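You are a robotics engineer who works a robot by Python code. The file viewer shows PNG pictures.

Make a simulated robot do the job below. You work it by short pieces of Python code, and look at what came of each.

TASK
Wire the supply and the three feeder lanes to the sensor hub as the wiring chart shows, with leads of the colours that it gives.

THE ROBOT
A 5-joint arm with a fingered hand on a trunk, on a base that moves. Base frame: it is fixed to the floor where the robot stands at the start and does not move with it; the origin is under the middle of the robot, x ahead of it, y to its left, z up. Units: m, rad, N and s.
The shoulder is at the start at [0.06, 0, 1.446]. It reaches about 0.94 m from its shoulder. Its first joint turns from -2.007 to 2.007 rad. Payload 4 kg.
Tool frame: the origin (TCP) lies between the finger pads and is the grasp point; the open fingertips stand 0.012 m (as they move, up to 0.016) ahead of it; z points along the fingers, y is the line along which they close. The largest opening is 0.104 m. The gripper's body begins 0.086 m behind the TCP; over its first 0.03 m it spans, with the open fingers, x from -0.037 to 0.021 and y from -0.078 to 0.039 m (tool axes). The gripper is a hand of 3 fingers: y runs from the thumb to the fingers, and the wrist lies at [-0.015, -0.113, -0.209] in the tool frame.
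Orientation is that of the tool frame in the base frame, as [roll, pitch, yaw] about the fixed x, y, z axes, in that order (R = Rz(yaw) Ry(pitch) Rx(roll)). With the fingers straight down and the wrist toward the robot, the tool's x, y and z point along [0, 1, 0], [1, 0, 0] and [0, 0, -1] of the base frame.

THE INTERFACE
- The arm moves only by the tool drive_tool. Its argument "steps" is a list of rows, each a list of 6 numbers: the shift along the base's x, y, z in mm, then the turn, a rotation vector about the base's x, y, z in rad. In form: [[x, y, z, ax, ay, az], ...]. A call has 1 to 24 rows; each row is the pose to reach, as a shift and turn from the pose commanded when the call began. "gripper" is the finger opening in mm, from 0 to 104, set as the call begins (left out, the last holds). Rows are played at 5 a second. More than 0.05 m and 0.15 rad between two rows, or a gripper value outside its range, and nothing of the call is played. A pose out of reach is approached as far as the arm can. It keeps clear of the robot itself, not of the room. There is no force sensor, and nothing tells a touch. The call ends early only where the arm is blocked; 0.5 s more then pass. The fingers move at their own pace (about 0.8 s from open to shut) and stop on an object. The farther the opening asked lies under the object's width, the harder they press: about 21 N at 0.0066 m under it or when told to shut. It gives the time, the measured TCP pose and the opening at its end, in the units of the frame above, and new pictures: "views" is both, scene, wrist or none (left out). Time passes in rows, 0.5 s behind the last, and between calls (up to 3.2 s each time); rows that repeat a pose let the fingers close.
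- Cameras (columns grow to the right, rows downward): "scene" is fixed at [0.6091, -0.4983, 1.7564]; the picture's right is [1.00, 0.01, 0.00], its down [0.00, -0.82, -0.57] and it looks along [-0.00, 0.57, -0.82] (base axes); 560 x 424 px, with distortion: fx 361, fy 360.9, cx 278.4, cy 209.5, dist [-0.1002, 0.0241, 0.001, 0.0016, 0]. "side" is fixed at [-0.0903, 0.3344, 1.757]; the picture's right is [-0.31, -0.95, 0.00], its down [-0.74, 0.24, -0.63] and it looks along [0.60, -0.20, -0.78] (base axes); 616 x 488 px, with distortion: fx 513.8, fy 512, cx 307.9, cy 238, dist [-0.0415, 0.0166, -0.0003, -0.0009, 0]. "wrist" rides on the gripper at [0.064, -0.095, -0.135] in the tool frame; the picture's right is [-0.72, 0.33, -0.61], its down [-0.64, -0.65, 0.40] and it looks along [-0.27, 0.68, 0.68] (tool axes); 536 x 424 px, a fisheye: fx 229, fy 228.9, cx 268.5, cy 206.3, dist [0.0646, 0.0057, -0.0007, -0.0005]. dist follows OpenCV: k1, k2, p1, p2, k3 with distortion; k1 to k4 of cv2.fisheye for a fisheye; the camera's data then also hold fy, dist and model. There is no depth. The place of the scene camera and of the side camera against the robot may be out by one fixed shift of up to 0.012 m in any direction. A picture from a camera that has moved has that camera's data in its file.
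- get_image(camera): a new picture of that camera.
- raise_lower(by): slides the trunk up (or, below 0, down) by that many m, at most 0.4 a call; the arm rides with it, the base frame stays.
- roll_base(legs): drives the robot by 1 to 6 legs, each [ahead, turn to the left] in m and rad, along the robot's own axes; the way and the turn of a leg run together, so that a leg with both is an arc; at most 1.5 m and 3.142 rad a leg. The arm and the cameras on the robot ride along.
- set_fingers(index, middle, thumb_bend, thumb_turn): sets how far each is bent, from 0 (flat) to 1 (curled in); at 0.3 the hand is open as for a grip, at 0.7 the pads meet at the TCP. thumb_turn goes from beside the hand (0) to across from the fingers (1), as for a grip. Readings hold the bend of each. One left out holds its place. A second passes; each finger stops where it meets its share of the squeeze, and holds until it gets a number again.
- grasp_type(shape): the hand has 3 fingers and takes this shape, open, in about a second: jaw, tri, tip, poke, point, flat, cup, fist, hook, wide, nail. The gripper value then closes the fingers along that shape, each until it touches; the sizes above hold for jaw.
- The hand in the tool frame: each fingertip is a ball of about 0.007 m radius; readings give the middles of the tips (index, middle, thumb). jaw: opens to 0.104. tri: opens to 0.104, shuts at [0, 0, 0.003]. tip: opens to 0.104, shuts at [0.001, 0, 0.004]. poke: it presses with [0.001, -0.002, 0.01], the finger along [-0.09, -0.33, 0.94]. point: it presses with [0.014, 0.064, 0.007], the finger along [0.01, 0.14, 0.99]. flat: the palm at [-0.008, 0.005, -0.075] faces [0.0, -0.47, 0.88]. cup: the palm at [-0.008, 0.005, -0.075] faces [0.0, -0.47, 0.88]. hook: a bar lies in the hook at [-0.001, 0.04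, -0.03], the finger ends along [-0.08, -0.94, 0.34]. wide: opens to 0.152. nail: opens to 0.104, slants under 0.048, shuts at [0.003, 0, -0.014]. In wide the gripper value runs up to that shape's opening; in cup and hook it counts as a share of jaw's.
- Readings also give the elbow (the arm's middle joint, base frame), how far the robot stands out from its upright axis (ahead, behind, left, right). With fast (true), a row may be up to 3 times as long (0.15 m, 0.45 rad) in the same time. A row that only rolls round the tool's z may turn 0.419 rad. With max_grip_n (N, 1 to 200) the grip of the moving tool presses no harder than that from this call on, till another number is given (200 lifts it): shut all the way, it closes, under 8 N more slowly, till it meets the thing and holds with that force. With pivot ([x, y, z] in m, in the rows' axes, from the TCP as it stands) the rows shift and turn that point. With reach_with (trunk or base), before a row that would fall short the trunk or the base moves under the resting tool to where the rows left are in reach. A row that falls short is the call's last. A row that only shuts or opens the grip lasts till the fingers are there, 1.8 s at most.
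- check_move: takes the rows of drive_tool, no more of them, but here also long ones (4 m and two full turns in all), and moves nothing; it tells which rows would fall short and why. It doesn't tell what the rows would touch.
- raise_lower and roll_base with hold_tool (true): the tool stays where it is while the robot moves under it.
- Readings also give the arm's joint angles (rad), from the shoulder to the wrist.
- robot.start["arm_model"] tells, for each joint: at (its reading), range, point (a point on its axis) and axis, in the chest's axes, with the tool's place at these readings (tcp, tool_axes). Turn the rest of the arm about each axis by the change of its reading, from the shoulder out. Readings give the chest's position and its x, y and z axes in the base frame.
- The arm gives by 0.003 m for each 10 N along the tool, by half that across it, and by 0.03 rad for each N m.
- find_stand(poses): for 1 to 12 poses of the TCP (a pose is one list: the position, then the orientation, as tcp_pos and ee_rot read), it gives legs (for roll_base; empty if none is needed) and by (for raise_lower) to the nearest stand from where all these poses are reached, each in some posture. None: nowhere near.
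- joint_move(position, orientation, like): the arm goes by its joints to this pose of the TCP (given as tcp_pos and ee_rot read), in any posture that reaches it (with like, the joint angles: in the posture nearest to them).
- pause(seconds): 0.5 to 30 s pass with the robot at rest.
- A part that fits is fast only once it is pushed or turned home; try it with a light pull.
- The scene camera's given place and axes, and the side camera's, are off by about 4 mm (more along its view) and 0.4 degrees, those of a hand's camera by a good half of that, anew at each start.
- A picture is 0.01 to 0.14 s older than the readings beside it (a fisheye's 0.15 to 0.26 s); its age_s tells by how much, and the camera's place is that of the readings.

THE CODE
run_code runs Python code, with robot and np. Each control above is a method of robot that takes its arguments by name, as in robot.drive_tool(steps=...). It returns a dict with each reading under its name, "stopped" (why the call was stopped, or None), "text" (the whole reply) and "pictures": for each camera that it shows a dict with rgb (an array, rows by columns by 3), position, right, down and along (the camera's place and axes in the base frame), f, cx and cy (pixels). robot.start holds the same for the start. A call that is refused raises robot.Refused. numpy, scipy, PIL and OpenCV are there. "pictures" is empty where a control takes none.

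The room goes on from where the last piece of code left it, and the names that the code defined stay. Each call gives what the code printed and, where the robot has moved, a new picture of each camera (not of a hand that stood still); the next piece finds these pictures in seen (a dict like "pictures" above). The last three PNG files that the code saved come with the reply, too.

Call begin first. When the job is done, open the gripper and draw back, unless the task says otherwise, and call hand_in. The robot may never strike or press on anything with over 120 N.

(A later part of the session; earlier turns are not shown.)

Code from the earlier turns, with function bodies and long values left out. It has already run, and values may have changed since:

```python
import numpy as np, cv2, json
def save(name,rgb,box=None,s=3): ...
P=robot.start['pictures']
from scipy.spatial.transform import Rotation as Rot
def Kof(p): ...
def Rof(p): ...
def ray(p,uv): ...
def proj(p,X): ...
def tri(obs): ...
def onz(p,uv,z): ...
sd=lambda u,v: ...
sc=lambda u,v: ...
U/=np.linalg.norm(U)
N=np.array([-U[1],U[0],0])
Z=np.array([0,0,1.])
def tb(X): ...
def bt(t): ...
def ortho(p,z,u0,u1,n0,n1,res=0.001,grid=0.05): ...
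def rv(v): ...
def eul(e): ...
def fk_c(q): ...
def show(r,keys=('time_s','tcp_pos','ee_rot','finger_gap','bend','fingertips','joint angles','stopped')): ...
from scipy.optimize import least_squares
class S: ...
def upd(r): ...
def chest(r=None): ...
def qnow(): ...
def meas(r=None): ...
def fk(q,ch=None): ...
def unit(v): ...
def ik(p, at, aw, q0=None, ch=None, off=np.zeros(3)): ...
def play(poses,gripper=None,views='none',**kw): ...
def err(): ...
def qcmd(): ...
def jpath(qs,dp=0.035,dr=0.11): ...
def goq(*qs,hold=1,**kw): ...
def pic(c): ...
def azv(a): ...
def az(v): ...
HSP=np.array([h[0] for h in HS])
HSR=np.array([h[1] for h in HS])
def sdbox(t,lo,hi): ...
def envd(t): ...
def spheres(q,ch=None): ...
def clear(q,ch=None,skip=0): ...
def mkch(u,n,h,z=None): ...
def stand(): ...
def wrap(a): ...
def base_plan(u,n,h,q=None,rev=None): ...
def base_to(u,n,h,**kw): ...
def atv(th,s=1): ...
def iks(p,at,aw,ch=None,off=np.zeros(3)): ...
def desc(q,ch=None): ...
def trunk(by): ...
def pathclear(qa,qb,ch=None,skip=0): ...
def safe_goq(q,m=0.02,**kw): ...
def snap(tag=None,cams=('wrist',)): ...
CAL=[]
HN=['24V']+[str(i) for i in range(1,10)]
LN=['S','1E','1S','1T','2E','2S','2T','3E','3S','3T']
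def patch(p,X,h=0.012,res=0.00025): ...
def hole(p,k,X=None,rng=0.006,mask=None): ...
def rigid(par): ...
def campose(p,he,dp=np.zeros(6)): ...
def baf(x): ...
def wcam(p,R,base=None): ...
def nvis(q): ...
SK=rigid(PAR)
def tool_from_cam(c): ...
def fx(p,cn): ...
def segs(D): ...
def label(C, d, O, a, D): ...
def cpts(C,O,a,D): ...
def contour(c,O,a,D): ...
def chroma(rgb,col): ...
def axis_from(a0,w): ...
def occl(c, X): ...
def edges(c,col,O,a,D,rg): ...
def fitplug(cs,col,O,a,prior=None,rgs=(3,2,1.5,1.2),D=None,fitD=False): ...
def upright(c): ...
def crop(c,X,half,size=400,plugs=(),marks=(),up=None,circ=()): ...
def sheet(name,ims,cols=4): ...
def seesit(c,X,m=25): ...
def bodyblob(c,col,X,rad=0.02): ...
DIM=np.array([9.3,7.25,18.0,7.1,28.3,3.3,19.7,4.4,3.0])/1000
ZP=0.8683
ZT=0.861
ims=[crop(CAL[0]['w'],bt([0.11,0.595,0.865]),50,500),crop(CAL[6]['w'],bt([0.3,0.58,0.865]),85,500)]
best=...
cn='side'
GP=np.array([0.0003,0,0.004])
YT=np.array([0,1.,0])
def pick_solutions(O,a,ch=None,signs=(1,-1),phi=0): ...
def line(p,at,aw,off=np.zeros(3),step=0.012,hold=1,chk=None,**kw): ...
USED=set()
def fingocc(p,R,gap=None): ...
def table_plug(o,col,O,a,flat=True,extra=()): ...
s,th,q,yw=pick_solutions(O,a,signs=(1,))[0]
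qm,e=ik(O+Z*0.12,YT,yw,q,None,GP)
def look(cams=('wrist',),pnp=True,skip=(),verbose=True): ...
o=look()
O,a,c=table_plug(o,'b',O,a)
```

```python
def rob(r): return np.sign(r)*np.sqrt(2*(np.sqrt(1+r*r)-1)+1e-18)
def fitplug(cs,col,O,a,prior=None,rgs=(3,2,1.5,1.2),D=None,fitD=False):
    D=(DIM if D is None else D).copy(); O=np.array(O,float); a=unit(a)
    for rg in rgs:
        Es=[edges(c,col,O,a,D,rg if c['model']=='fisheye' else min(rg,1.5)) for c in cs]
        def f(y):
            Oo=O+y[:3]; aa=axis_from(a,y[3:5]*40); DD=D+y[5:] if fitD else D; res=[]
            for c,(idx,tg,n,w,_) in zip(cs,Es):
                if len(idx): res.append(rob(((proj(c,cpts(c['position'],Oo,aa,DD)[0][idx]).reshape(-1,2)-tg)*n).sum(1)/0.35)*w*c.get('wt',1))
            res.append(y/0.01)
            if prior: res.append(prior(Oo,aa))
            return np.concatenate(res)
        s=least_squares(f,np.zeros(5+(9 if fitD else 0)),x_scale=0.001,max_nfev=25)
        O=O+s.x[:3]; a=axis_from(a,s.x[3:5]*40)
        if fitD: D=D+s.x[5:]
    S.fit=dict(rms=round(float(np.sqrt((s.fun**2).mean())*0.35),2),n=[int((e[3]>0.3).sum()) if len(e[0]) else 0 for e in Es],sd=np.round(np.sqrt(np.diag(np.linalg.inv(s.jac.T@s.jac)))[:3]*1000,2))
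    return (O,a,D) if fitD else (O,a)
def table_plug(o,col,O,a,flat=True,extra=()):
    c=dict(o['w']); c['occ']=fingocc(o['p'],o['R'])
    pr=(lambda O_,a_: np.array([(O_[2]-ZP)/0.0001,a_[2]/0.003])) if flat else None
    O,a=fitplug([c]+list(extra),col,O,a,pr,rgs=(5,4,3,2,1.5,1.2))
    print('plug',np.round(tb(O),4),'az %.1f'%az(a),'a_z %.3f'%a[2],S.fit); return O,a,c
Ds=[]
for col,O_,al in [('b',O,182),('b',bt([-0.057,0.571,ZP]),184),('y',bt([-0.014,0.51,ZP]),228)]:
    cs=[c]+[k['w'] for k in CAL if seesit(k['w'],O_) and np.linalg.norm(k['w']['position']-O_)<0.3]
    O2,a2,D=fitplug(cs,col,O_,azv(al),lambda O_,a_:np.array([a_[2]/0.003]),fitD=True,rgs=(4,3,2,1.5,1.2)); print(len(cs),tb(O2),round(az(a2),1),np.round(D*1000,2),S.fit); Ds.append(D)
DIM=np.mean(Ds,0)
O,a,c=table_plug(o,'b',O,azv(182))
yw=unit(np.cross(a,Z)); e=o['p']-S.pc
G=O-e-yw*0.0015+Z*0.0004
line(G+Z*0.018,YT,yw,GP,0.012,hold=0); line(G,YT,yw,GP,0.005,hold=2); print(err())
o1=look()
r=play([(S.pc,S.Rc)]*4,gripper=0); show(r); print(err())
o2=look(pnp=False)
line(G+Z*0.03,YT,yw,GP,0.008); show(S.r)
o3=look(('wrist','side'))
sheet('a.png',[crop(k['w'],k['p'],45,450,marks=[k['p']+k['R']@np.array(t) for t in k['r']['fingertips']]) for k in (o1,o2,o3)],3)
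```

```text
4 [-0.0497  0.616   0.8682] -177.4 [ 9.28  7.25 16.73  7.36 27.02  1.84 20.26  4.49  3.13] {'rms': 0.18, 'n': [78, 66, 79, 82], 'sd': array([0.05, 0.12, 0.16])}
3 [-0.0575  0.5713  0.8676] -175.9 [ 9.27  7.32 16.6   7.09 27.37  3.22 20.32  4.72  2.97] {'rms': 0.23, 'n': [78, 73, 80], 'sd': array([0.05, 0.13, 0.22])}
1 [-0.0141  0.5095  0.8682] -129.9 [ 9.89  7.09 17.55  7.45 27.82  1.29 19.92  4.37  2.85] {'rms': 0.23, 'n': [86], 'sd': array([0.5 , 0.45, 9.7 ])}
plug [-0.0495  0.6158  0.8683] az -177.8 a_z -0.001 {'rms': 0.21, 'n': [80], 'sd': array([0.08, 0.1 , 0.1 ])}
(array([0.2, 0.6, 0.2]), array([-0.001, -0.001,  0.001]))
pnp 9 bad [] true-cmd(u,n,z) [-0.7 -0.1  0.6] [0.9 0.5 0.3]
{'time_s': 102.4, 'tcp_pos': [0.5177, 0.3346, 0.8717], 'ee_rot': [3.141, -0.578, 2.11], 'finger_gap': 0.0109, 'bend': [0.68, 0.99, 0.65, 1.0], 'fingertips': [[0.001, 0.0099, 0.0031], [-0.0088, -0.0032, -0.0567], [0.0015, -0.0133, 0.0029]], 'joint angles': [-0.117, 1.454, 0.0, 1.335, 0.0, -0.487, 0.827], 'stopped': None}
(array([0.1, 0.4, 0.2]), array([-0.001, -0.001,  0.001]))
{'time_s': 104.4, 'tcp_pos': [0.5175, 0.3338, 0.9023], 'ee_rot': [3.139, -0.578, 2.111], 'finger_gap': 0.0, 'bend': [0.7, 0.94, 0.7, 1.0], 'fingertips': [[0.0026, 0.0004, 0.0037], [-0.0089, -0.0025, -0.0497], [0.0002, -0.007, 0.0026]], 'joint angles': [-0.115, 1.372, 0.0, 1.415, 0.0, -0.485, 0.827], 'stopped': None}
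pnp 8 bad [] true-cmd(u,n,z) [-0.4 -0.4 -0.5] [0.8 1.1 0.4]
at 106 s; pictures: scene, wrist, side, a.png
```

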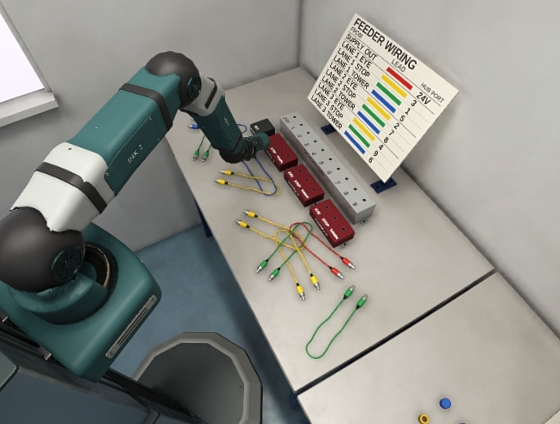

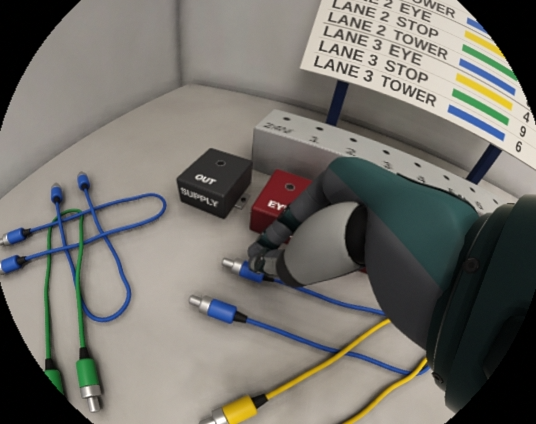

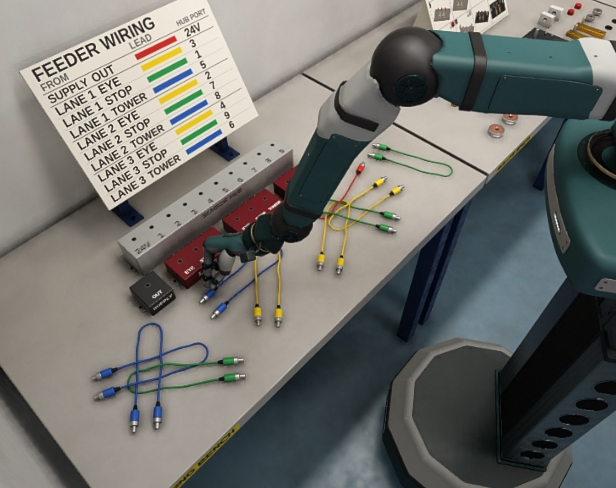

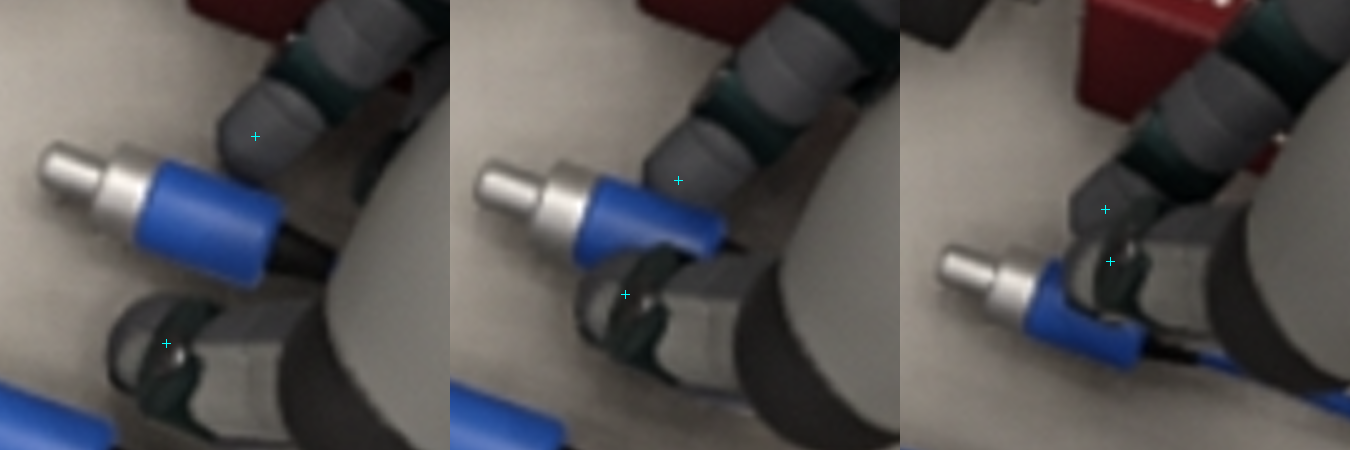

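```python
DIM=np.array([9.3,7.25,16.8,7.2,27.4,3.3,20.2,4.5,3.0])/1000
line(G+Z*0.06-yw*0.02,YT,yw,GP,0.015,gripper=30)
r=upd(robot.grasp_type(shape='nail')); show(r,('shape','finger_gap','bend','fingertips'))
ims=[]
for g in [48,36,28,24,20,14,10,0]:
    r=play([(S.pc,S.Rc)]*4,gripper=g); show(r,('finger_gap','bend','fingertips'))
    if g in(36,24,14,0):
        o=look(pnp=False); ims.append(crop(o['w'],o['p']+o['R']@np.array([0,0,-0.015]),60,400,marks=[o['p']+o['R']@np.array(t) for t in S.r['fingertips']]))
r=play([(S.pc,S.Rc)]*3,gripper=26)
sheet('a.png',ims)
```

```text
{'shape': 'nail', 'finger_gap': 0.0946, 'bend': [0.33, 0.93, 0.34, 0.98], 'fingertips': [[0.0001, 0.054, 0.0037], [-0.0088, -0.0023, -0.0473], [-0.0003, -0.0579, 0.0018]]}
{'finger_gap': 0.0476, 'bend': [0.6, 0.93, 0.39, 1.0], 'fingertips': [[0.0012, 0.0306, -0.014], [-0.0088, -0.0023, -0.0473], [0.0003, -0.0312, -0.0141]]}
{'finger_gap': 0.0361, 'bend': [0.67, 0.93, 0.47, 1.0], 'fingertips': [[0.0025, 0.0255, -0.0148], [-0.0087, -0.0044, -0.0471], [0.002, -0.0265, -0.0157]]}
{'finger_gap': 0.0276, 'bend': [0.71, 0.93, 0.5, 1.0], 'fingertips': [[0.002, 0.0215, -0.0139], [-0.0087, -0.0044, -0.0471], [0.0025, -0.0216, -0.014]]}
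{'finger_gap': 0.0244, 'bend': [0.71, 0.93, 0.5, 1.0], 'fingertips': [[0.0023, 0.0189, -0.0129], [-0.0087, -0.0044, -0.0471], [0.0021, -0.0198, -0.015]]}
{'finger_gap': 0.0202, 'bend': [0.72, 0.93, 0.5, 1.0], 'fingertips': [[0.003, 0.0172, -0.0141], [-0.0087, -0.0044, -0.0471], [0.0024, -0.0183, -0.0152]]}
{'finger_gap': 0.0149, 'bend': [0.73, 0.93, 0.5, 1.0], 'fingertips': [[0.0024, 0.0152, -0.0139], [-0.0087, -0.0044, -0.0471], [0.003, -0.0146, -0.0139]]}
{'finger_gap': 0.0102, 'bend': [0.74, 0.93, 0.5, 1.0], 'fingertips': [[0.0029, 0.0119, -0.0152], [-0.0087, -0.0044, -0.0471], [0.0034, -0.013, -0.0155]]}
{'finger_gap': 0.0004, 'bend': [0.76, 0.97, 0.52, 1.0], 'fingertips': [[0.0045, 0.0042, -0.013], [-0.0084, -0.0037, -0.0533], [0.0017, -0.0054, -0.0151]]}
at 123 s; pictures: scene, wrist, side, a.png
```

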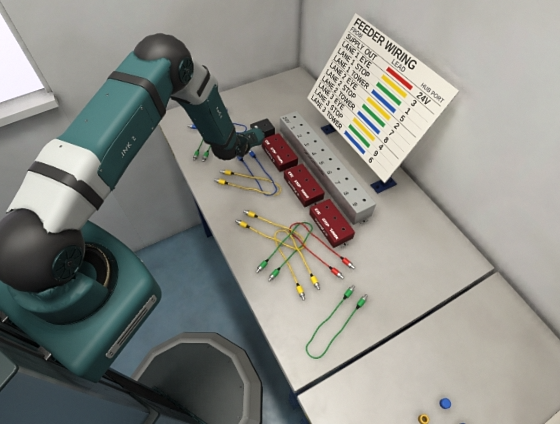

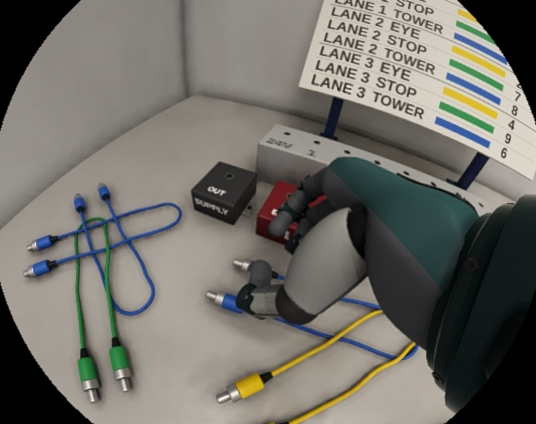

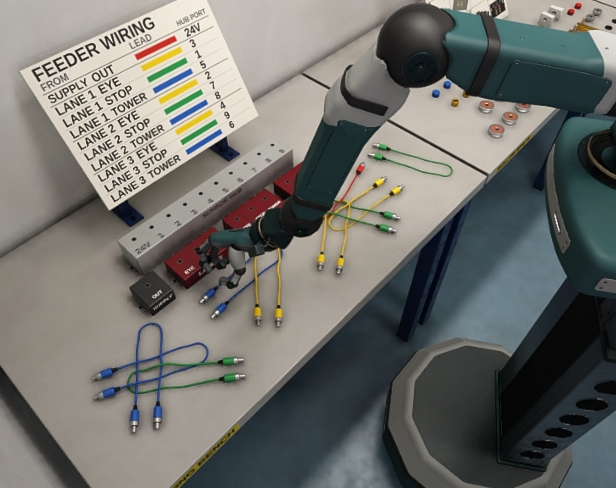

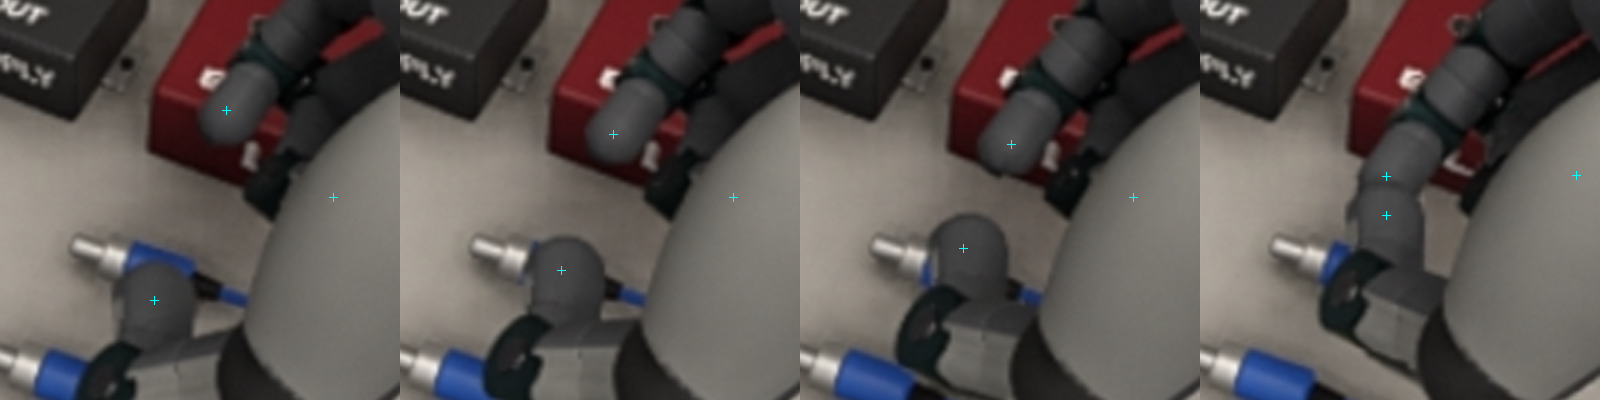

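```python
for k in (o1,o2,o3):
    O_,a_,c_=table_plug(k,'b',O,a)
    print(' in tool',np.round(k['R'].T@(O_-k['p'])*1000,1),'tips z over table',[round((k['p']+k['R']@np.array(t))[2]*1000-ZT*1000,1) for t in k['r']['fingertips']])
r=upd(robot.grasp_type(shape='tip')); r=play([(S.pc,S.Rc)]*4,gripper=26)
line(O+Z*0.02-a*0.025-yw*0.012,YT,yw,GP,0.015)
o=look(); O,a,c=table_plug(o,'b',O,a)
yw=unit(np.cross(a,Z)); e=o['p']-S.pc
G=O-e-yw*0.0015
line(G+Z*0.018,YT,yw,GP,0.012,hold=0); line(G+Z*0.002,YT,yw,GP,0.005,hold=2)
for dz in (0.0,-0.0015,-0.003,-0.0045):
    line(G+Z*dz,YT,yw,GP,0.005,hold=1); print(dz,end=' '); k=look(); print('   ',S.r['fingertips'],S.r['finger_gap'])
```

```text
plug [-0.0495  0.6158  0.8683] az 179.6 a_z -0.001 {'rms': 0.26, 'n': [58], 'sd': array([0.09, 0.1 , 0.1 ])}
 in tool [0.4 1.7 4.9] tips z over table [np.float64(8.4), np.float64(44.6), np.float64(8.3)]
plug [-0.049   0.6119  0.8683] az -179.8 a_z -0.001 {'rms': 0.29, 'n': [51], 'sd': array([0.11, 0.12, 0.1 ])}
 in tool [ 0.9 -2.4  4.6] tips z over table [np.float64(7.8), np.float64(54.0), np.float64(9.0)]
plug [-0.0498  0.6145  0.8683] az -178.9 a_z -0.001 {'rms': 0.24, 'n': [28], 'sd': array([0.5 , 0.33, 0.1 ])}
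 in tool [-14.9   0.6  29.4] tips z over table [np.float64(37.9), np.float64(81.1), np.float64(36.4)]
pnp 9 bad [] true-cmd(u,n,z) [0.3 0.2 0.8] [ 0.9 -2.8  3.2]
plug [-0.0497  0.6142  0.8683] az -177.3 a_z -0.001 {'rms': 0.26, 'n': [77], 'sd': array([0.08, 0.1 , 0.1 ])}
0.0 pnp 9 bad [] true-cmd(u,n,z) [-0.8 -0.1  1.4] [-1.3 -0.2  2.2]
    [[0.0, 0.0202, 0.0035], [-0.009, -0.0052, -0.0467], [0.0001, -0.0213, 0.0028]] 0.0243
-0.0015 pnp 9 bad [] true-cmd(u,n,z) [-2.6  0.4  2.5] [-0.1 -0.6  2.8]
    [[0.0003, 0.019, 0.0041], [-0.009, -0.0052, -0.0467], [0.0008, -0.0202, 0.0031]] 0.0245
-0.003 pnp 9 bad [] true-cmd(u,n,z) [-1.8  1.   4.5] [1.7 1.2 0.6]
    [[-0.0008, 0.0204, 0.0036], [-0.009, -0.0052, -0.0467], [0.0009, -0.0203, 0.0033]] 0.0261
-0.0045 pnp 1 bad [] true-cmd(u,n,z) [-2.6  1.   5.5] [ 1.9 -1.7  0.8]
    [[-0.0008, 0.0204, 0.0036], [-0.009, -0.0052, -0.0467], [-0.0002, -0.0207, 0.0026]] 0.0275
at 135 s; pictures: scene, wrist, side
```

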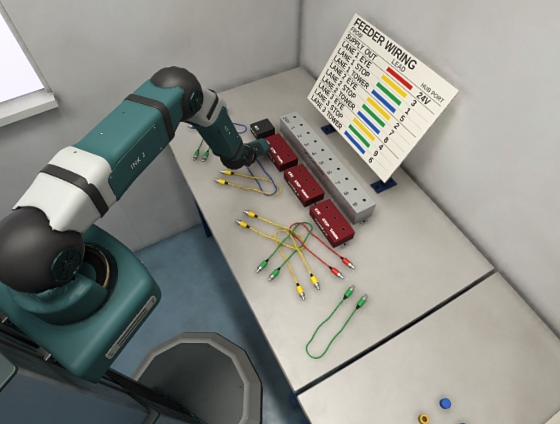

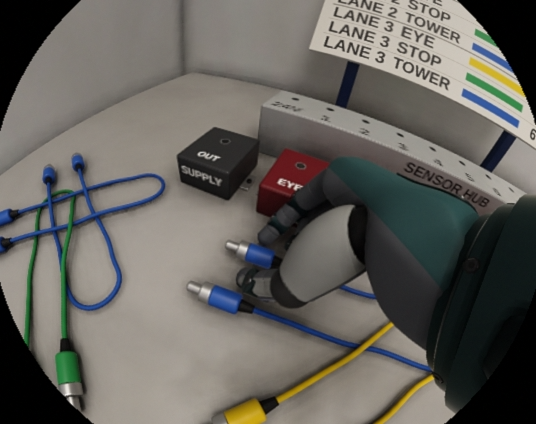

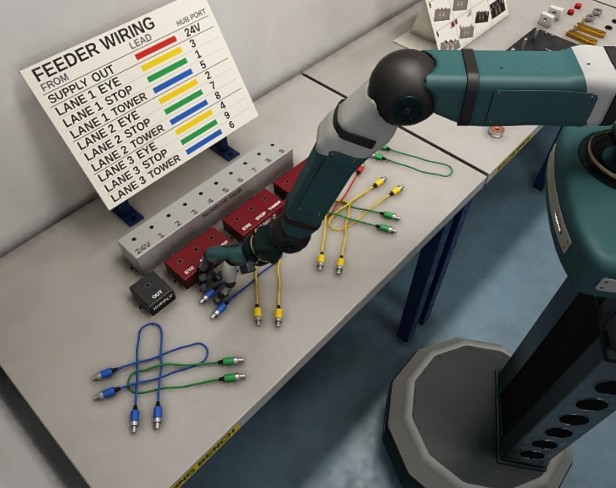

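```python
line(G-Z*0.0012,YT,yw,GP,0.005,hold=1)
k1=look()
r=play([(S.pc,S.Rc)]*6,gripper=0,max_grip_n=5); show(r)
k2=look(pnp=False); show(S.r)
line(G+Z*0.008,YT,yw,GP,0.005); show(S.r)
k3=look()
line(G+Z*0.025,YT,yw,GP,0.008); show(S.r)
k4=look(); show(S.r)
sheet('a.png',[crop(k['w'],k['p'],40,400,marks=[k['p']+k['R']@np.array(t) for t in k['r']['fingertips']]) for k in (k1,k2,k3,k4)],4)
```

```text
pnp 9 bad [] true-cmd(u,n,z) [-2.   1.4  3.2] [2.  0.9 1.3]
{'time_s': 138.4, 'tcp_pos': [0.5156, 0.3356, 0.8722], 'ee_rot': [3.139, -0.571, 2.121], 'finger_gap': 0.0105, 'bend': [0.67, 0.99, 0.66, 1.0], 'fingertips': [[0.0011, 0.0105, 0.0037], [-0.0085, -0.0033, -0.056], [0.0016, -0.0137, 0.0034]], 'joint angles': [-0.12, 1.457, 0.0, 1.325, 0.0, -0.475, 0.817], 'stopped': None}
{'time_s': 138.9, 'tcp_pos': [0.5156, 0.3356, 0.8722], 'ee_rot': [3.139, -0.571, 2.121], 'finger_gap': 0.0105, 'bend': [0.67, 0.99, 0.66, 1.0], 'fingertips': [[0.0011, 0.0105, 0.0037], [-0.0072, -0.0027, -0.0571], [0.0016, -0.0137, 0.0034]], 'joint angles': [-0.12, 1.457, 0.0, 1.325, 0.0, -0.475, 0.817], 'stopped': None}
{'time_s': 139.8, 'tcp_pos': [0.5157, 0.3356, 0.8782], 'ee_rot': [3.138, -0.568, 2.123], 'finger_gap': 0.0094, 'bend': [0.66, 0.98, 0.65, 1.0], 'fingertips': [[0.0008, 0.0104, 0.0037], [-0.0076, -0.003, -0.0557], [-0.0002, -0.0144, 0.0026]], 'joint angles': [-0.119, 1.435, 0.0, 1.346, 0.0, -0.475, 0.815], 'stopped': None}
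pnp 9 bad [] true-cmd(u,n,z) [-1.   1.1 -0.3] [-2.3 -2.5  2.4]
{'time_s': 141.4, 'tcp_pos': [0.5153, 0.3333, 0.8967], 'ee_rot': [3.14, -0.568, 2.122], 'finger_gap': 0.0095, 'bend': [0.66, 0.97, 0.65, 1.0], 'fingertips': [[0.0008, 0.0104, 0.0037], [-0.0079, -0.0027, -0.0539], [0.0022, -0.0142, 0.0031]], 'joint angles': [-0.119, 1.384, 0.0, 1.398, 0.0, -0.475, 0.815], 'stopped': None}
pnp 8 bad [] true-cmd(u,n,z) [-0.3  0.2  0.3] [-2.7 -1.8  2.5]
{'time_s': 141.9, 'tcp_pos': [0.5153, 0.3335, 0.8968], 'ee_rot': [3.14, -0.568, 2.122], 'finger_gap': 0.0095, 'bend': [0.66, 0.97, 0.65, 1.0], 'fingertips': [[0.0008, 0.0104, 0.0037], [-0.0079, -0.0027, -0.0539], [0.0022, -0.0142, 0.0031]], 'joint angles': [-0.119, 1.384, 0.0, 1.398, 0.0, -0.475, 0.815], 'stopped': None}
at 142 s; pictures: scene, wrist, side, a.png
```

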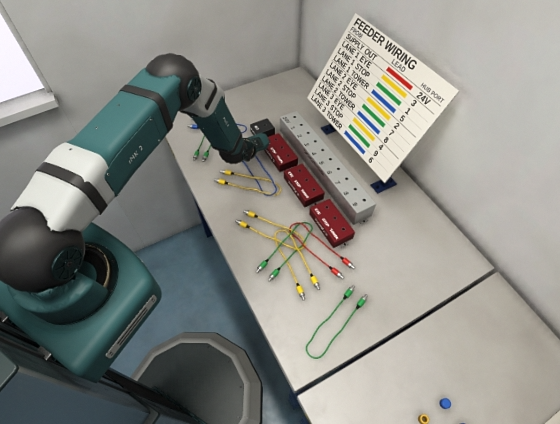

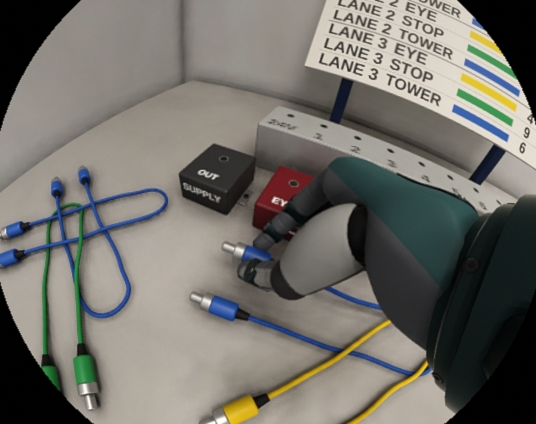

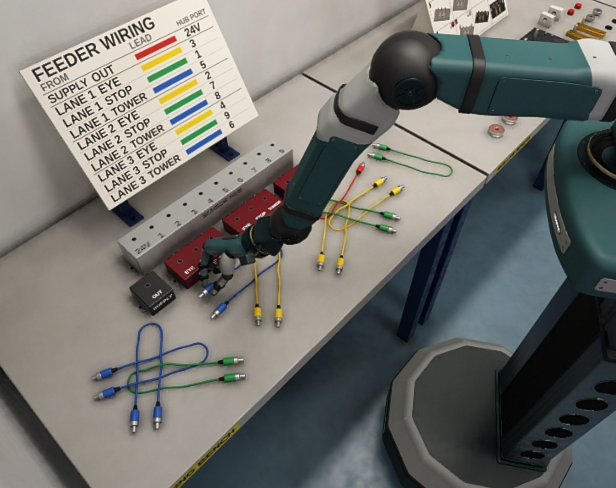

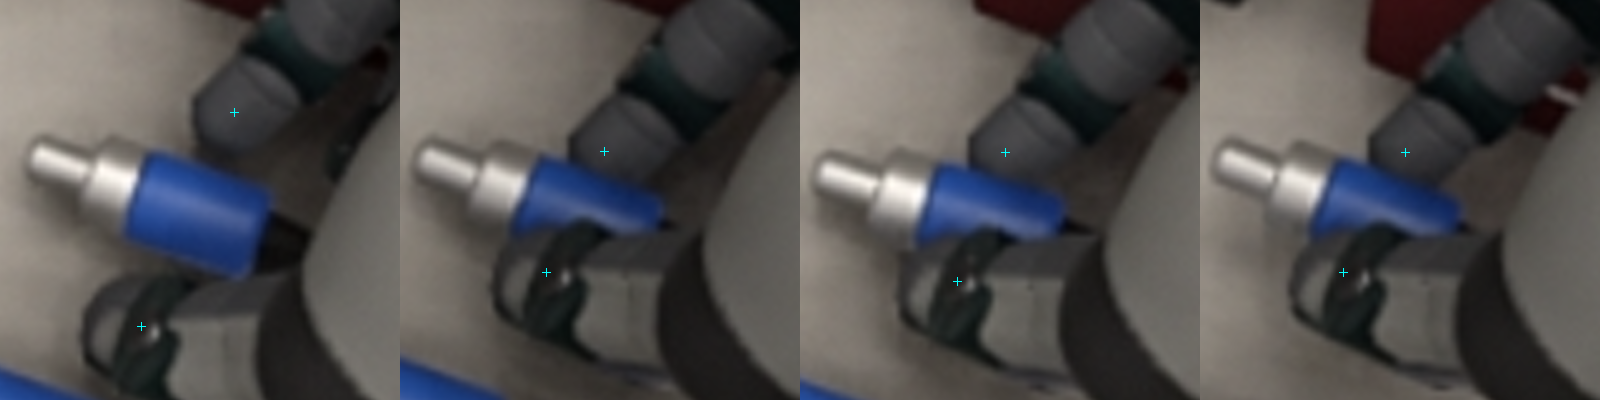

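```python
def inhand(o,col,Ot=None,at=None,extra=(),rgs=(4,3,2,1.5,1.2),ysd=0.0008,y0=None):
    p,R=o['p'],o['R']; c=dict(o['w']); ft=np.array(o['r']['fingertips']); mid=(ft[0]+ft[2])/2
    occ=[(cc+R@np.array([0,mid[1],0]),r) for cc,r in fingocc(p,R,ft[0][1]-ft[2][1]-0.0145)]; c['occ']=occ
    ex=[]
    for cn in extra:
        d=dict(o[cn]); d['occ']=occ+[(p+R@h,r) for h,r in zip(HSP[4:],HSR[4:])]; ex.append(d)
    Ot=S.Ot if Ot is None else Ot; at=S.at if at is None else at
    y0=mid[1] if y0 is None else y0
    def pr(O_,a_):
        t=R.T@(O_-p); b=R.T@a_; return np.array([(t[1]-y0)/ysd*2,b[1]/0.08*2])
    O_,a_=fitplug([c]+ex,col,p+R@Ot,R@at,pr,rgs=rgs)
    S.Ot=R.T@(O_-p); S.at=R.T@a_; S.views=[c]+ex; S.plug=(O_,a_)
    print('inhand O',np.round(S.Ot*1000,1),'th %.1f ay %.1f'%(np.degrees(np.arctan2(S.at[0],S.at[2])),np.degrees(np.arcsin(S.at[1]))),'tip',np.round((S.Ot+S.at*DIM[4])*1000,1),'gap',o['r']['finger_gap'],S.fit)
    return O_,a_
def crops(half=42,size=400,**kw):
    O_,a_=S.plug; return [crop(c,O_+a_*0.01,half if c['model']=='fisheye' else 20,size,[S.plug],up=Z,**kw) for c in S.views]
S.Ot=np.array([0.001,-0.002,0.0045]); S.at=atv(57)
ims=[]
for k in (k2,k3,k4): inhand(k,'b')
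ims+=crops()
line(G+Z*0.09+U*0.04-N*0.01,YT,yw,GP,0.012); k=look(('wrist','side')); inhand(k,'b',extra=('side',)); ims+=crops()
qa=qcmd(); qb=qa.copy(); qb[4]=0
ps=jpath([qa,qb],0.015,0.07); play(ps); k=look(('wrist','side')); inhand(k,'b',extra=('side',)); ims+=crops()
qb,e=ik(S.pc+Z*0.01,S.at,-Z,np.r_[qb[:4],-0.9]); print(desc(qb),e)
ps=jpath([qcmd(),qb],0.015,0.07); play(ps); k=look(('wrist','side')); inhand(k,'b',extra=('side',)); ims+=crops()
sheet('a.png',ims)
```

```text
inhand O [-1.4 -1.4  4.9] th 54.8 ay 4.3 tip [20.9  0.7 20.6] gap 0.0105 {'rms': 0.24, 'n': [47], 'sd': array([0.26, 0.34, 0.63])}
inhand O [-2.1 -1.8  4.6] th 53.6 ay 0.7 tip [20.  -1.5 20.8] gap 0.0095 {'rms': 0.26, 'n': [45], 'sd': array([0.26, 0.34, 0.64])}
inhand O [-1.2 -2.   4.6] th 53.5 ay 0.5 tip [20.9 -1.8 21. ] gap 0.0095 {'rms': 0.3, 'n': [47], 'sd': array([0.26, 0.34, 0.65])}
pnp 3 bad [] true-cmd(u,n,z) [-1.4  0.   0.6] [-0.6  0.5 -0.4]
inhand O [-1.7 -2.   4.6] th 57.2 ay 2.5 tip [21.3 -0.8 19.4] gap 0.009 {'rms': 0.31, 'n': [51, 55], 'sd': array([0.18, 0.18, 0.37])}
pnp 9 bad [] true-cmd(u,n,z) [-0.3  0.8  0.7] [-2.4  0.8  0.3]
inhand O [-0.5 -2.3  4.5] th 65.9 ay 0.6 tip [24.6 -2.1 15.7] gap 0.0091 {'rms': 0.27, 'n': [42, 59], 'sd': array([0.22, 0.18, 0.32])}
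q=[-0.16  1.31  1.75 -1.15 -1.32] psi=130 zaz=91 yaz=-179 clr=(0.0683, 'table', 14) 2.931341255958305e-13
inhand O [-1.  -1.8  5.2] th 58.7 ay 4.2 tip [22.3  0.2 19.4] gap 0.0091 {'rms': 0.24, 'n': [43, 37], 'sd': array([0.14, 0.15, 0.11])}
at 152 s; pictures: scene, wrist, side, a.png
```

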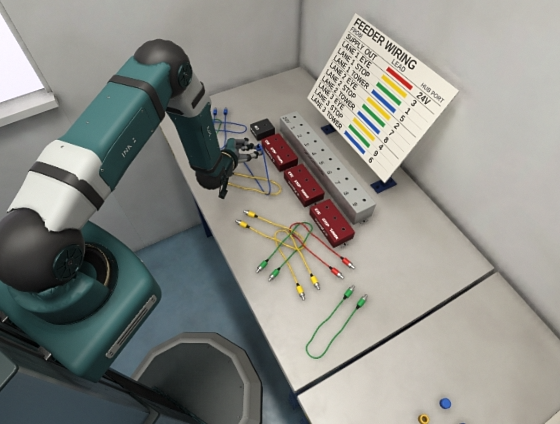

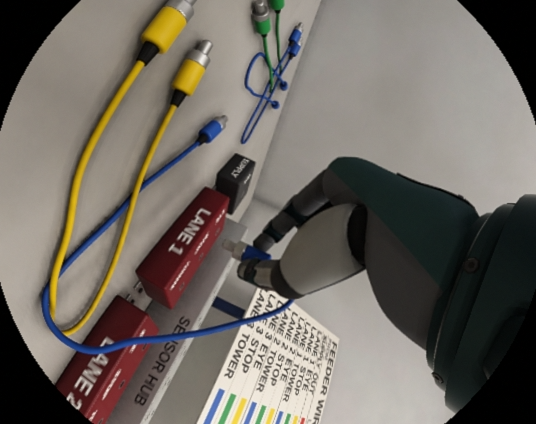

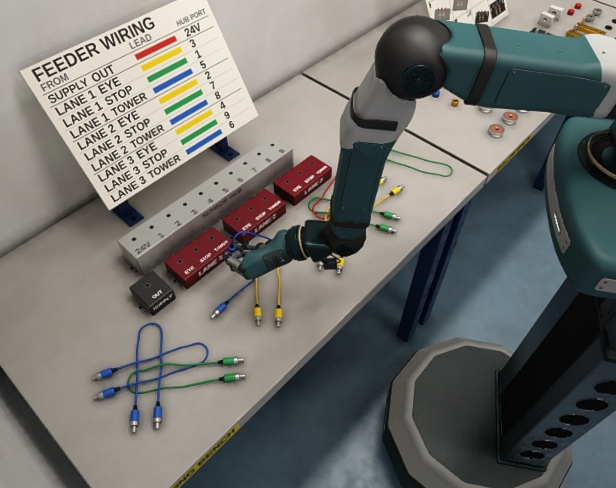

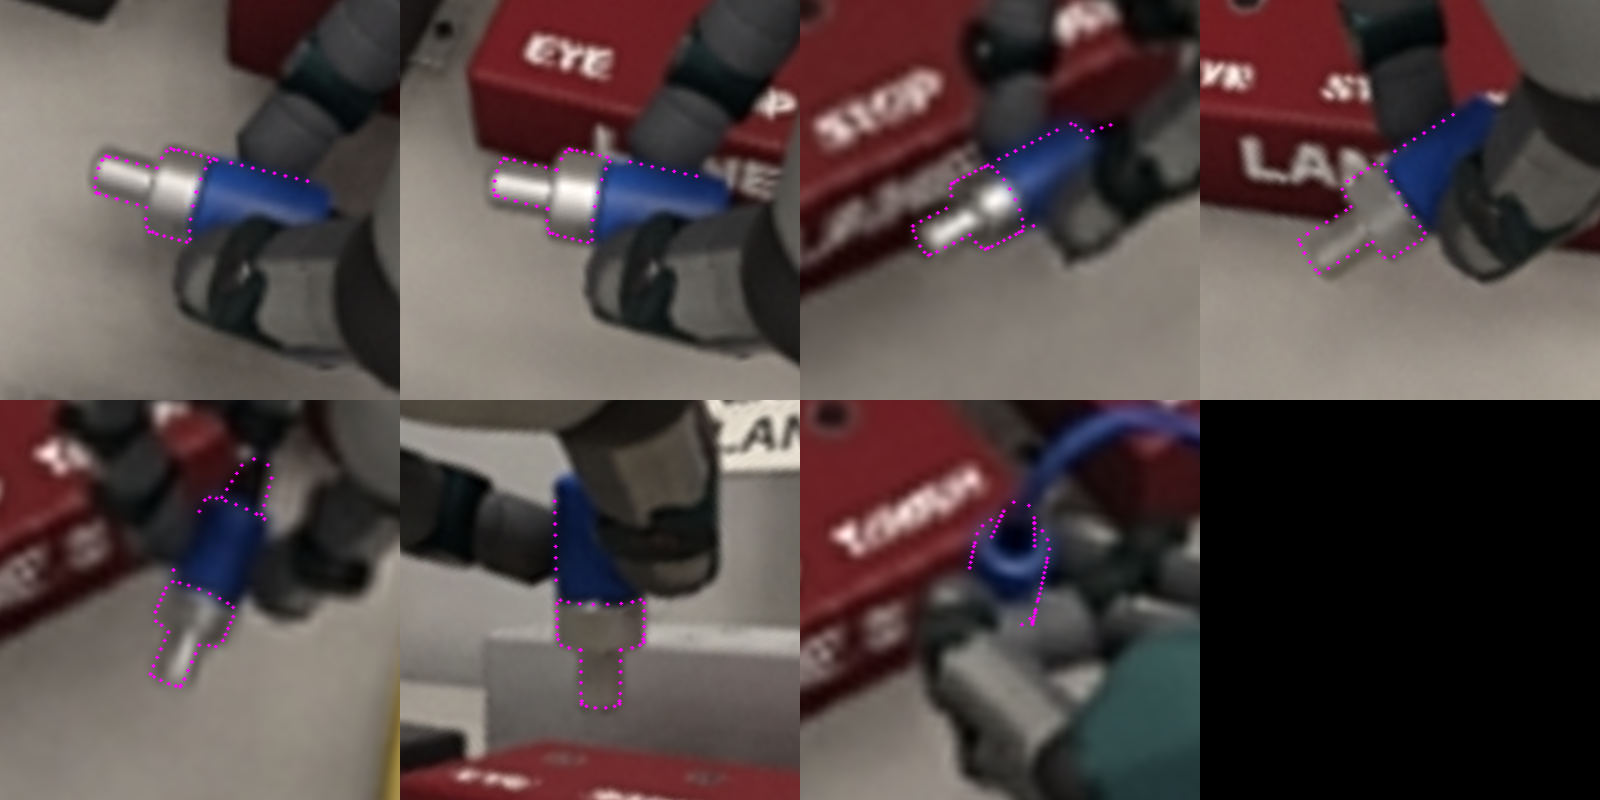

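```python
def tipt(): return S.Ot+S.at*DIM[4]
def tip_to(X,step=0.012,aw=-Z,**kw): return line(X,S.at,aw,tipt(),step,**kw)
K='5'
tip_to(bt([0.06,0.68,0.975]),0.015,hold=0,chk=0.01); tip_to(SK[K]+Z*0.035-N*0.01,0.015,chk=0.01)
k=look(('wrist','side','scene')); inhand(k,'b',extra=('side','scene')); ims=crops(circ=[(SK[K],0.0045)])
tip_to(SK[K]+Z*0.005-(k['p']-S.pc),0.008,chk=0.005)
k=look(('wrist','side','scene'),skip=(K,)); O_,a_=inhand(k,'b',extra=('side','scene')); ims+=crops(circ=[(SK[K],0.0045)])
print('tip-socket',np.round(tb(O_+a_*DIM[4]-SK[K])*1000,1),'axis',tb(a_),desc(qnow()))
sheet('a.png',ims,3)
```

```text
pnp 12 bad [] true-cmd(u,n,z) [-0.6  1.1  0.9] [-6.9 -3.2  2.6]
inhand O [-1.3 -2.   4.2] th 58.5 ay 0.4 tip [22.1 -1.8 18.5] gap 0.0104 {'rms': 0.18, 'n': [31, 9, 37], 'sd': array([0.23, 0.23, 0.13])}
pnp 8 bad [] true-cmd(u,n,z) [-0.2  0.7  1.3] [-1.1  0.8 -0.8]
inhand O [-1.  -2.4  3.5] th 60.1 ay -2.1 tip [22.7 -3.5 17.2] gap 0.0104 {'rms': 0.23, 'n': [36, 8, 34], 'sd': array([0.26, 0.26, 0.12])}
tip-socket [ 1.6 -2.4  5.5] axis [ 0.0334 -0.0408 -0.9986] q=[ 0.15  1.37  1.33 -0.69 -1.22] psi=113 zaz=72 yaz=162 clr=(0.0311, 'hub', 2)
at 159 s; pictures: scene, wrist, side, a.png
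```

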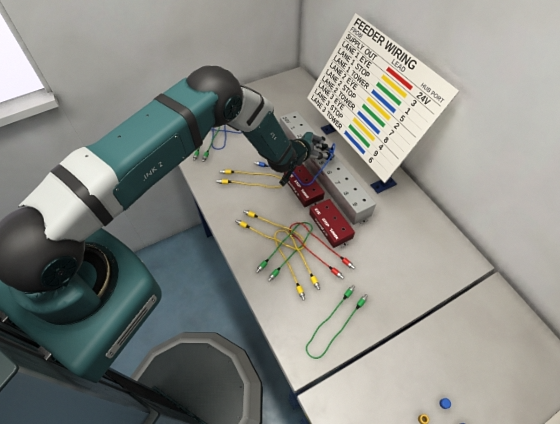

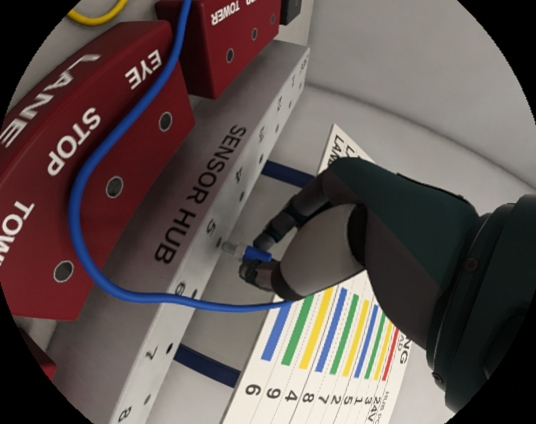

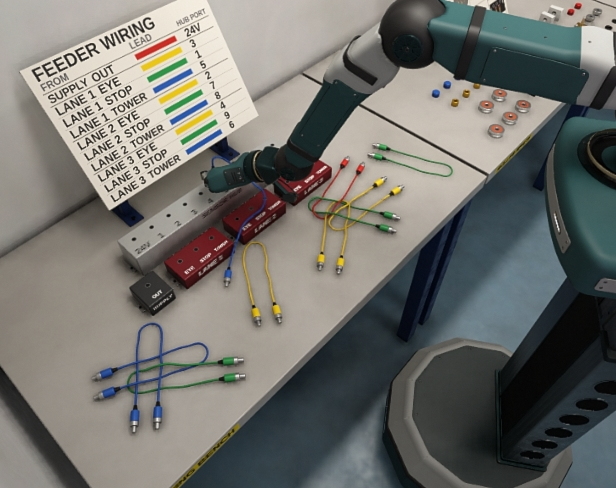

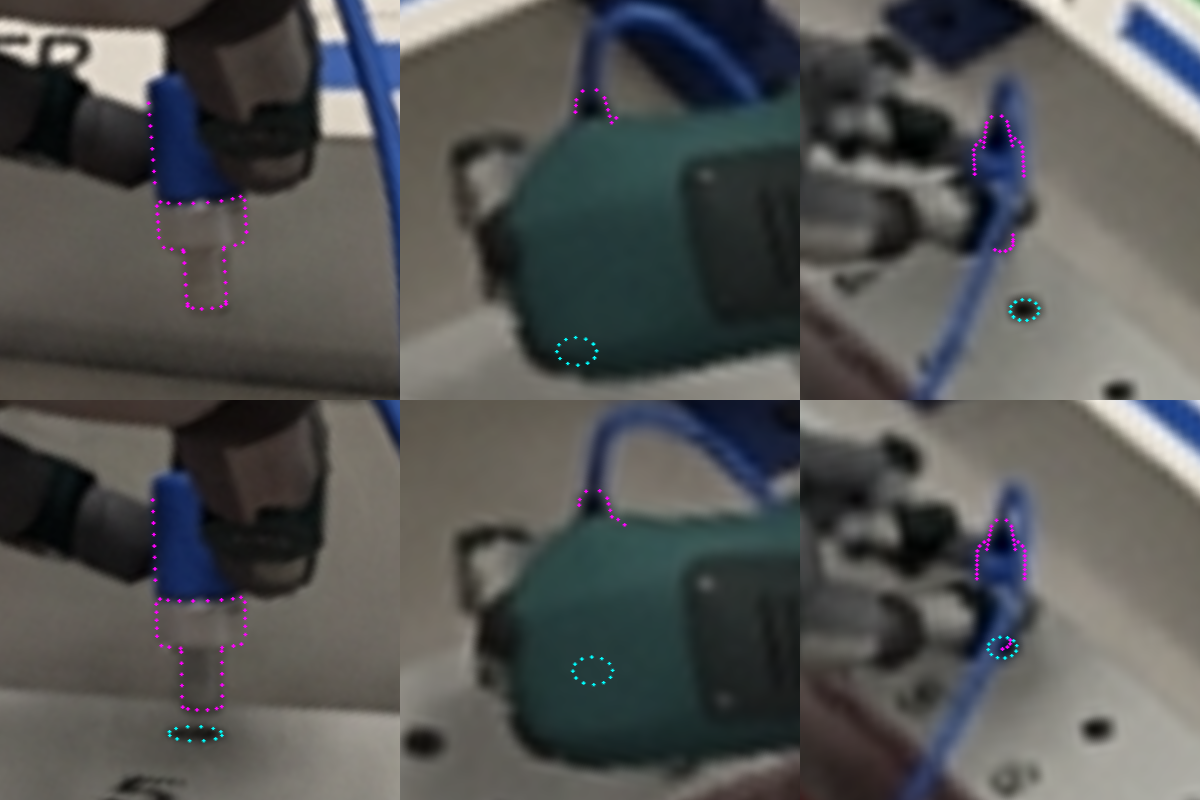

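```python
def enh(im):
    f=im.astype(np.float32)/255; hi=np.percentile(f,97); return (np.clip(f/max(hi,0.3),0,1)**0.8*255).astype(np.uint8)
def check(K,col,extra=('side','scene'),**kw):
    k=look(('wrist',)+tuple(extra),skip=(K,)); O_,a_=inhand(k,col,extra=extra,**kw)
    S.e=k['p']-S.pc; S.eR=k['R']@S.Rc.T; S.d=O_+a_*DIM[4]-SK[K]; S.k=k
    print('  tip-socket',np.round(tb(S.d)*1000,1),'axis',np.round(tb(a_),3)); return k
def wcrop(K,half=24,size=400,plug=True):
    O_,a_=S.plug; return enh(crop(S.views[0],O_+a_*0.018,half,size,[S.plug] if plug else [],up=Z,circ=[(SK[K],0.0045)] if plug else []))
S.e=k['p']-S.pc
tip_to(SK[K]+Z*0.0015-S.e,0.004,hold=2)
check(K,'b'); ims=[wcrop(K,size=500),wcrop(K,size=500,plug=False),enh(crops(size=500)[2])]
sheet('a.png',ims,3)
```

```text
pnp 5 bad [] true-cmd(u,n,z) [0.4 0.6 1. ] [-4.2  2.7 -1.7]
inhand O [ 0.  -2.9  3.4] th 64.6 ay -2.0 tip [24.8 -3.8 15.1] gap 0.0105 {'rms': 0.29, 'n': [47, 10, 28], 'sd': array([0.28, 0.25, 0.12])}
  tip-socket [ 0.1 -3.   0.5] axis [-0.025 -0.079 -0.997]
at 161 s; pictures: scene, wrist, side, a.png
```

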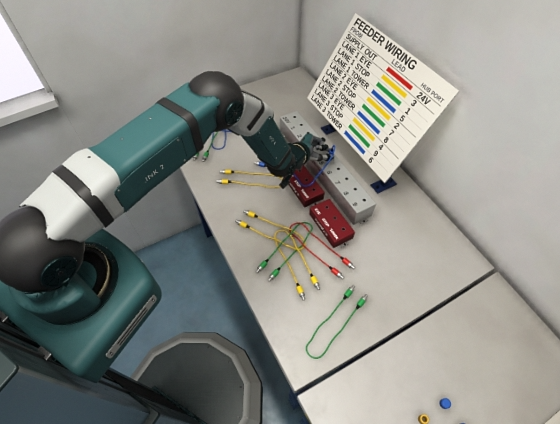

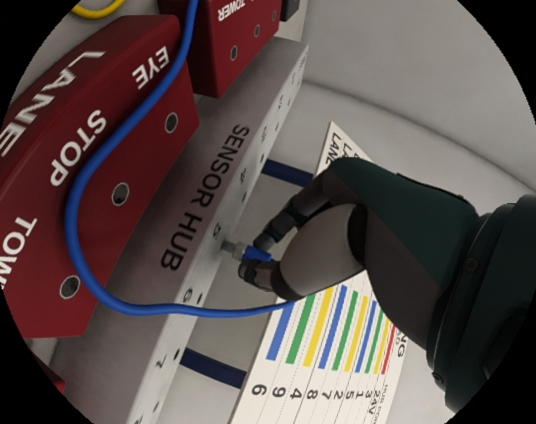

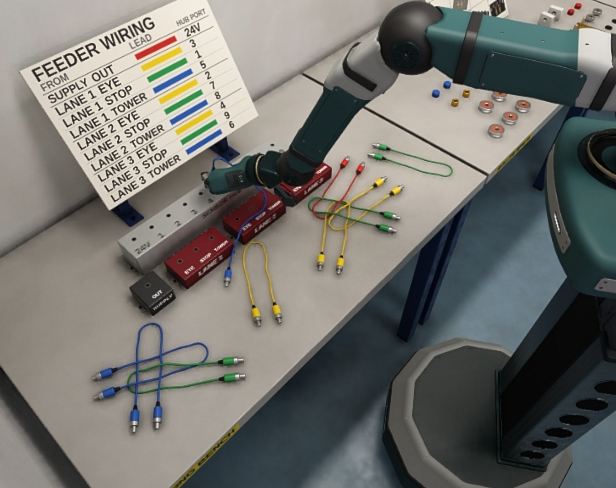

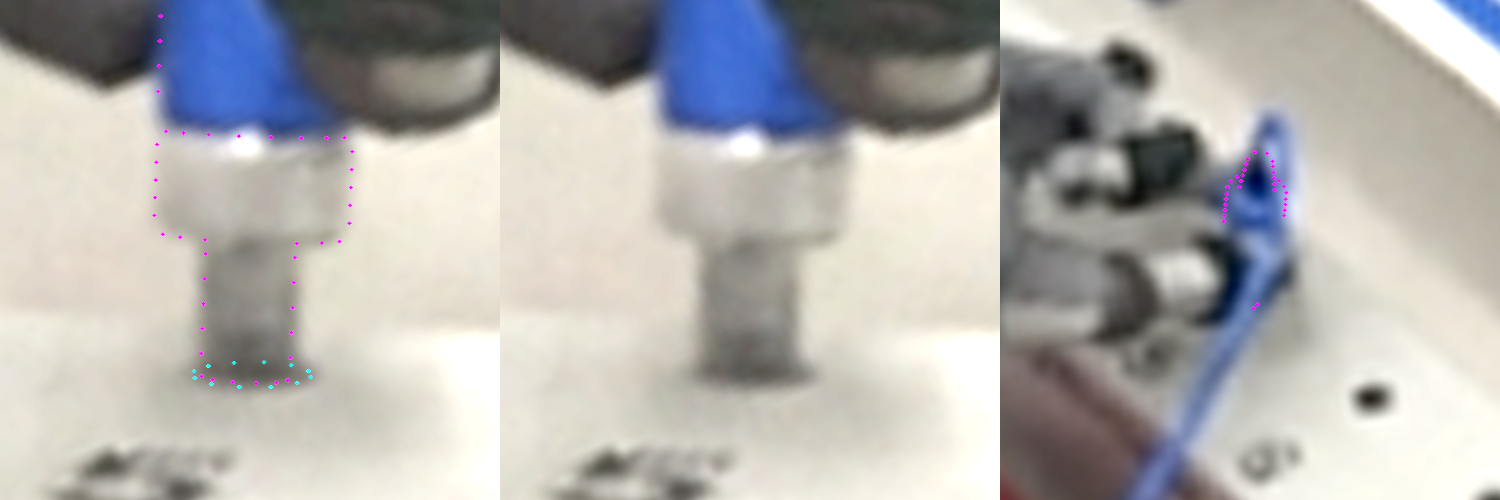

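```python
def raw(o,size=320):
    im=cv2.resize(o['wrist']['rgb'][222:278,214:278],None,fx=6,fy=6,interpolation=cv2.INTER_CUBIC); im=enh(im)
    for y in range(0,im.shape[0],48):
        for x_ in range(0,im.shape[1],48): cv2.circle(im,(x_,y),1,(255,0,255),-1)
    return im
sheet('a.png',[raw(o) for o in S.log[-8:]],4)
```

```text
at 161 s; pictures: a.png
```

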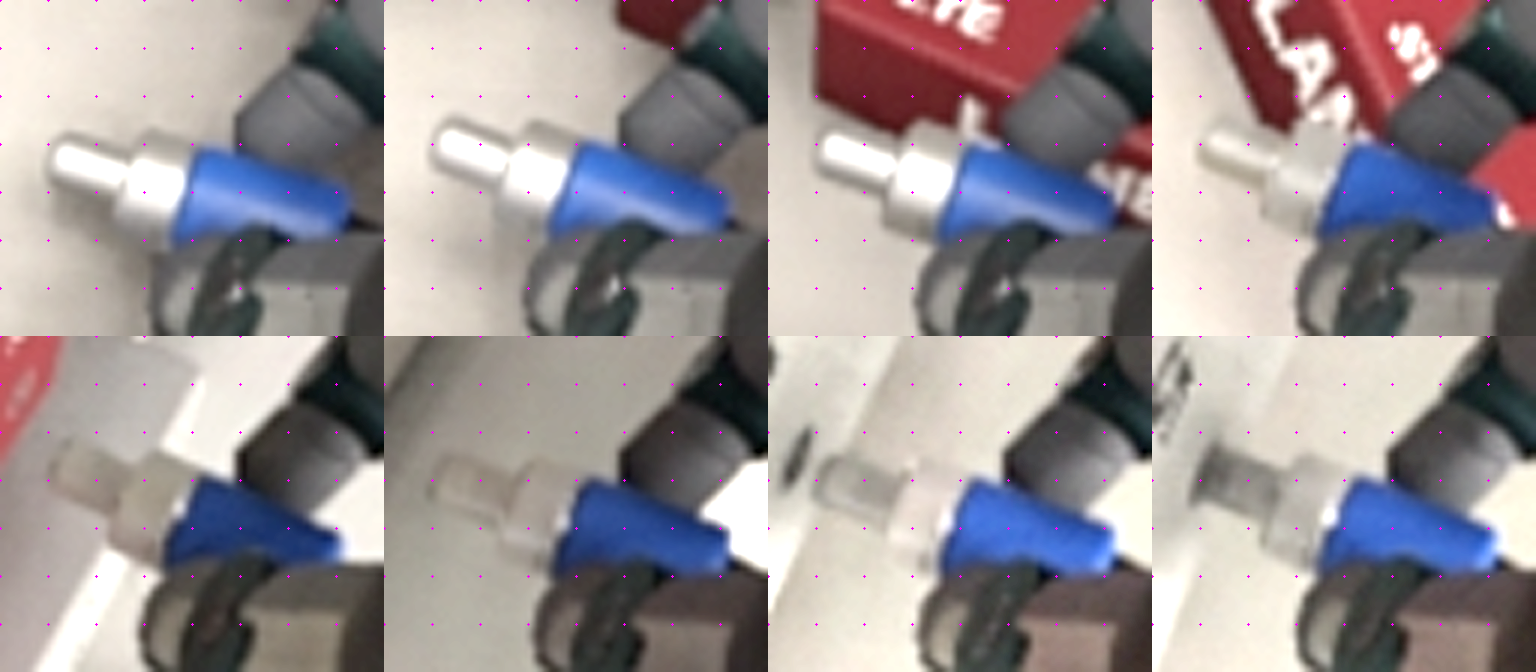

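```python
S.Ot=np.array([-1.0,-2.4,3.5])/1000; S.at=unit([np.sin(np.radians(60)),-0.036,np.cos(np.radians(60))])
def nudge(d,step=0.003,hold=2,**kw):
    at=S.Rc.T@-Z; return line(S.pc+np.array(d),at,-Z,np.zeros(3),step,hold=hold,**kw)
def peek(K,half=24,size=320):
    k=look(skip=(K,)); S.k=k; O_=k['p']+k['R']@S.Ot; a_=k['R']@S.at
    print('   tip(model)-socket',np.round(tb(O_+a_*DIM[4]-SK[K])*1000,1),'gap',k['r']['finger_gap'])
    return enh(crop(k['w'],O_+a_*0.012,half,size,[(O_,a_)],up=Z,circ=[(SK[K],0.0045)]))
ims=[]
for i in range(3):
    nudge(-Z*0.0015); ims.append(peek(K,28,450))
sheet('a.png',ims,3)
```

```text
pnp 4 bad [] true-cmd(u,n,z) [0.5 0.3 1. ] [-4.4  1.4 -2. ]
   tip(model)-socket [ 0.7 -0.4 -0.2] gap 0.0105
pnp 4 bad [] true-cmd(u,n,z) [0.5 0.3 1.7] [-4.1  1.8 -1.8]
   tip(model)-socket [ 0.6 -0.5 -1. ] gap 0.0105
pnp 4 bad [] true-cmd(u,n,z) [0.2 0.7 1.7] [-3.9  1.7 -1.7]
   tip(model)-socket [ 0.4 -0.1 -2.6] gap 0.0102
at 164 s; pictures: scene, wrist, side, a.png
```

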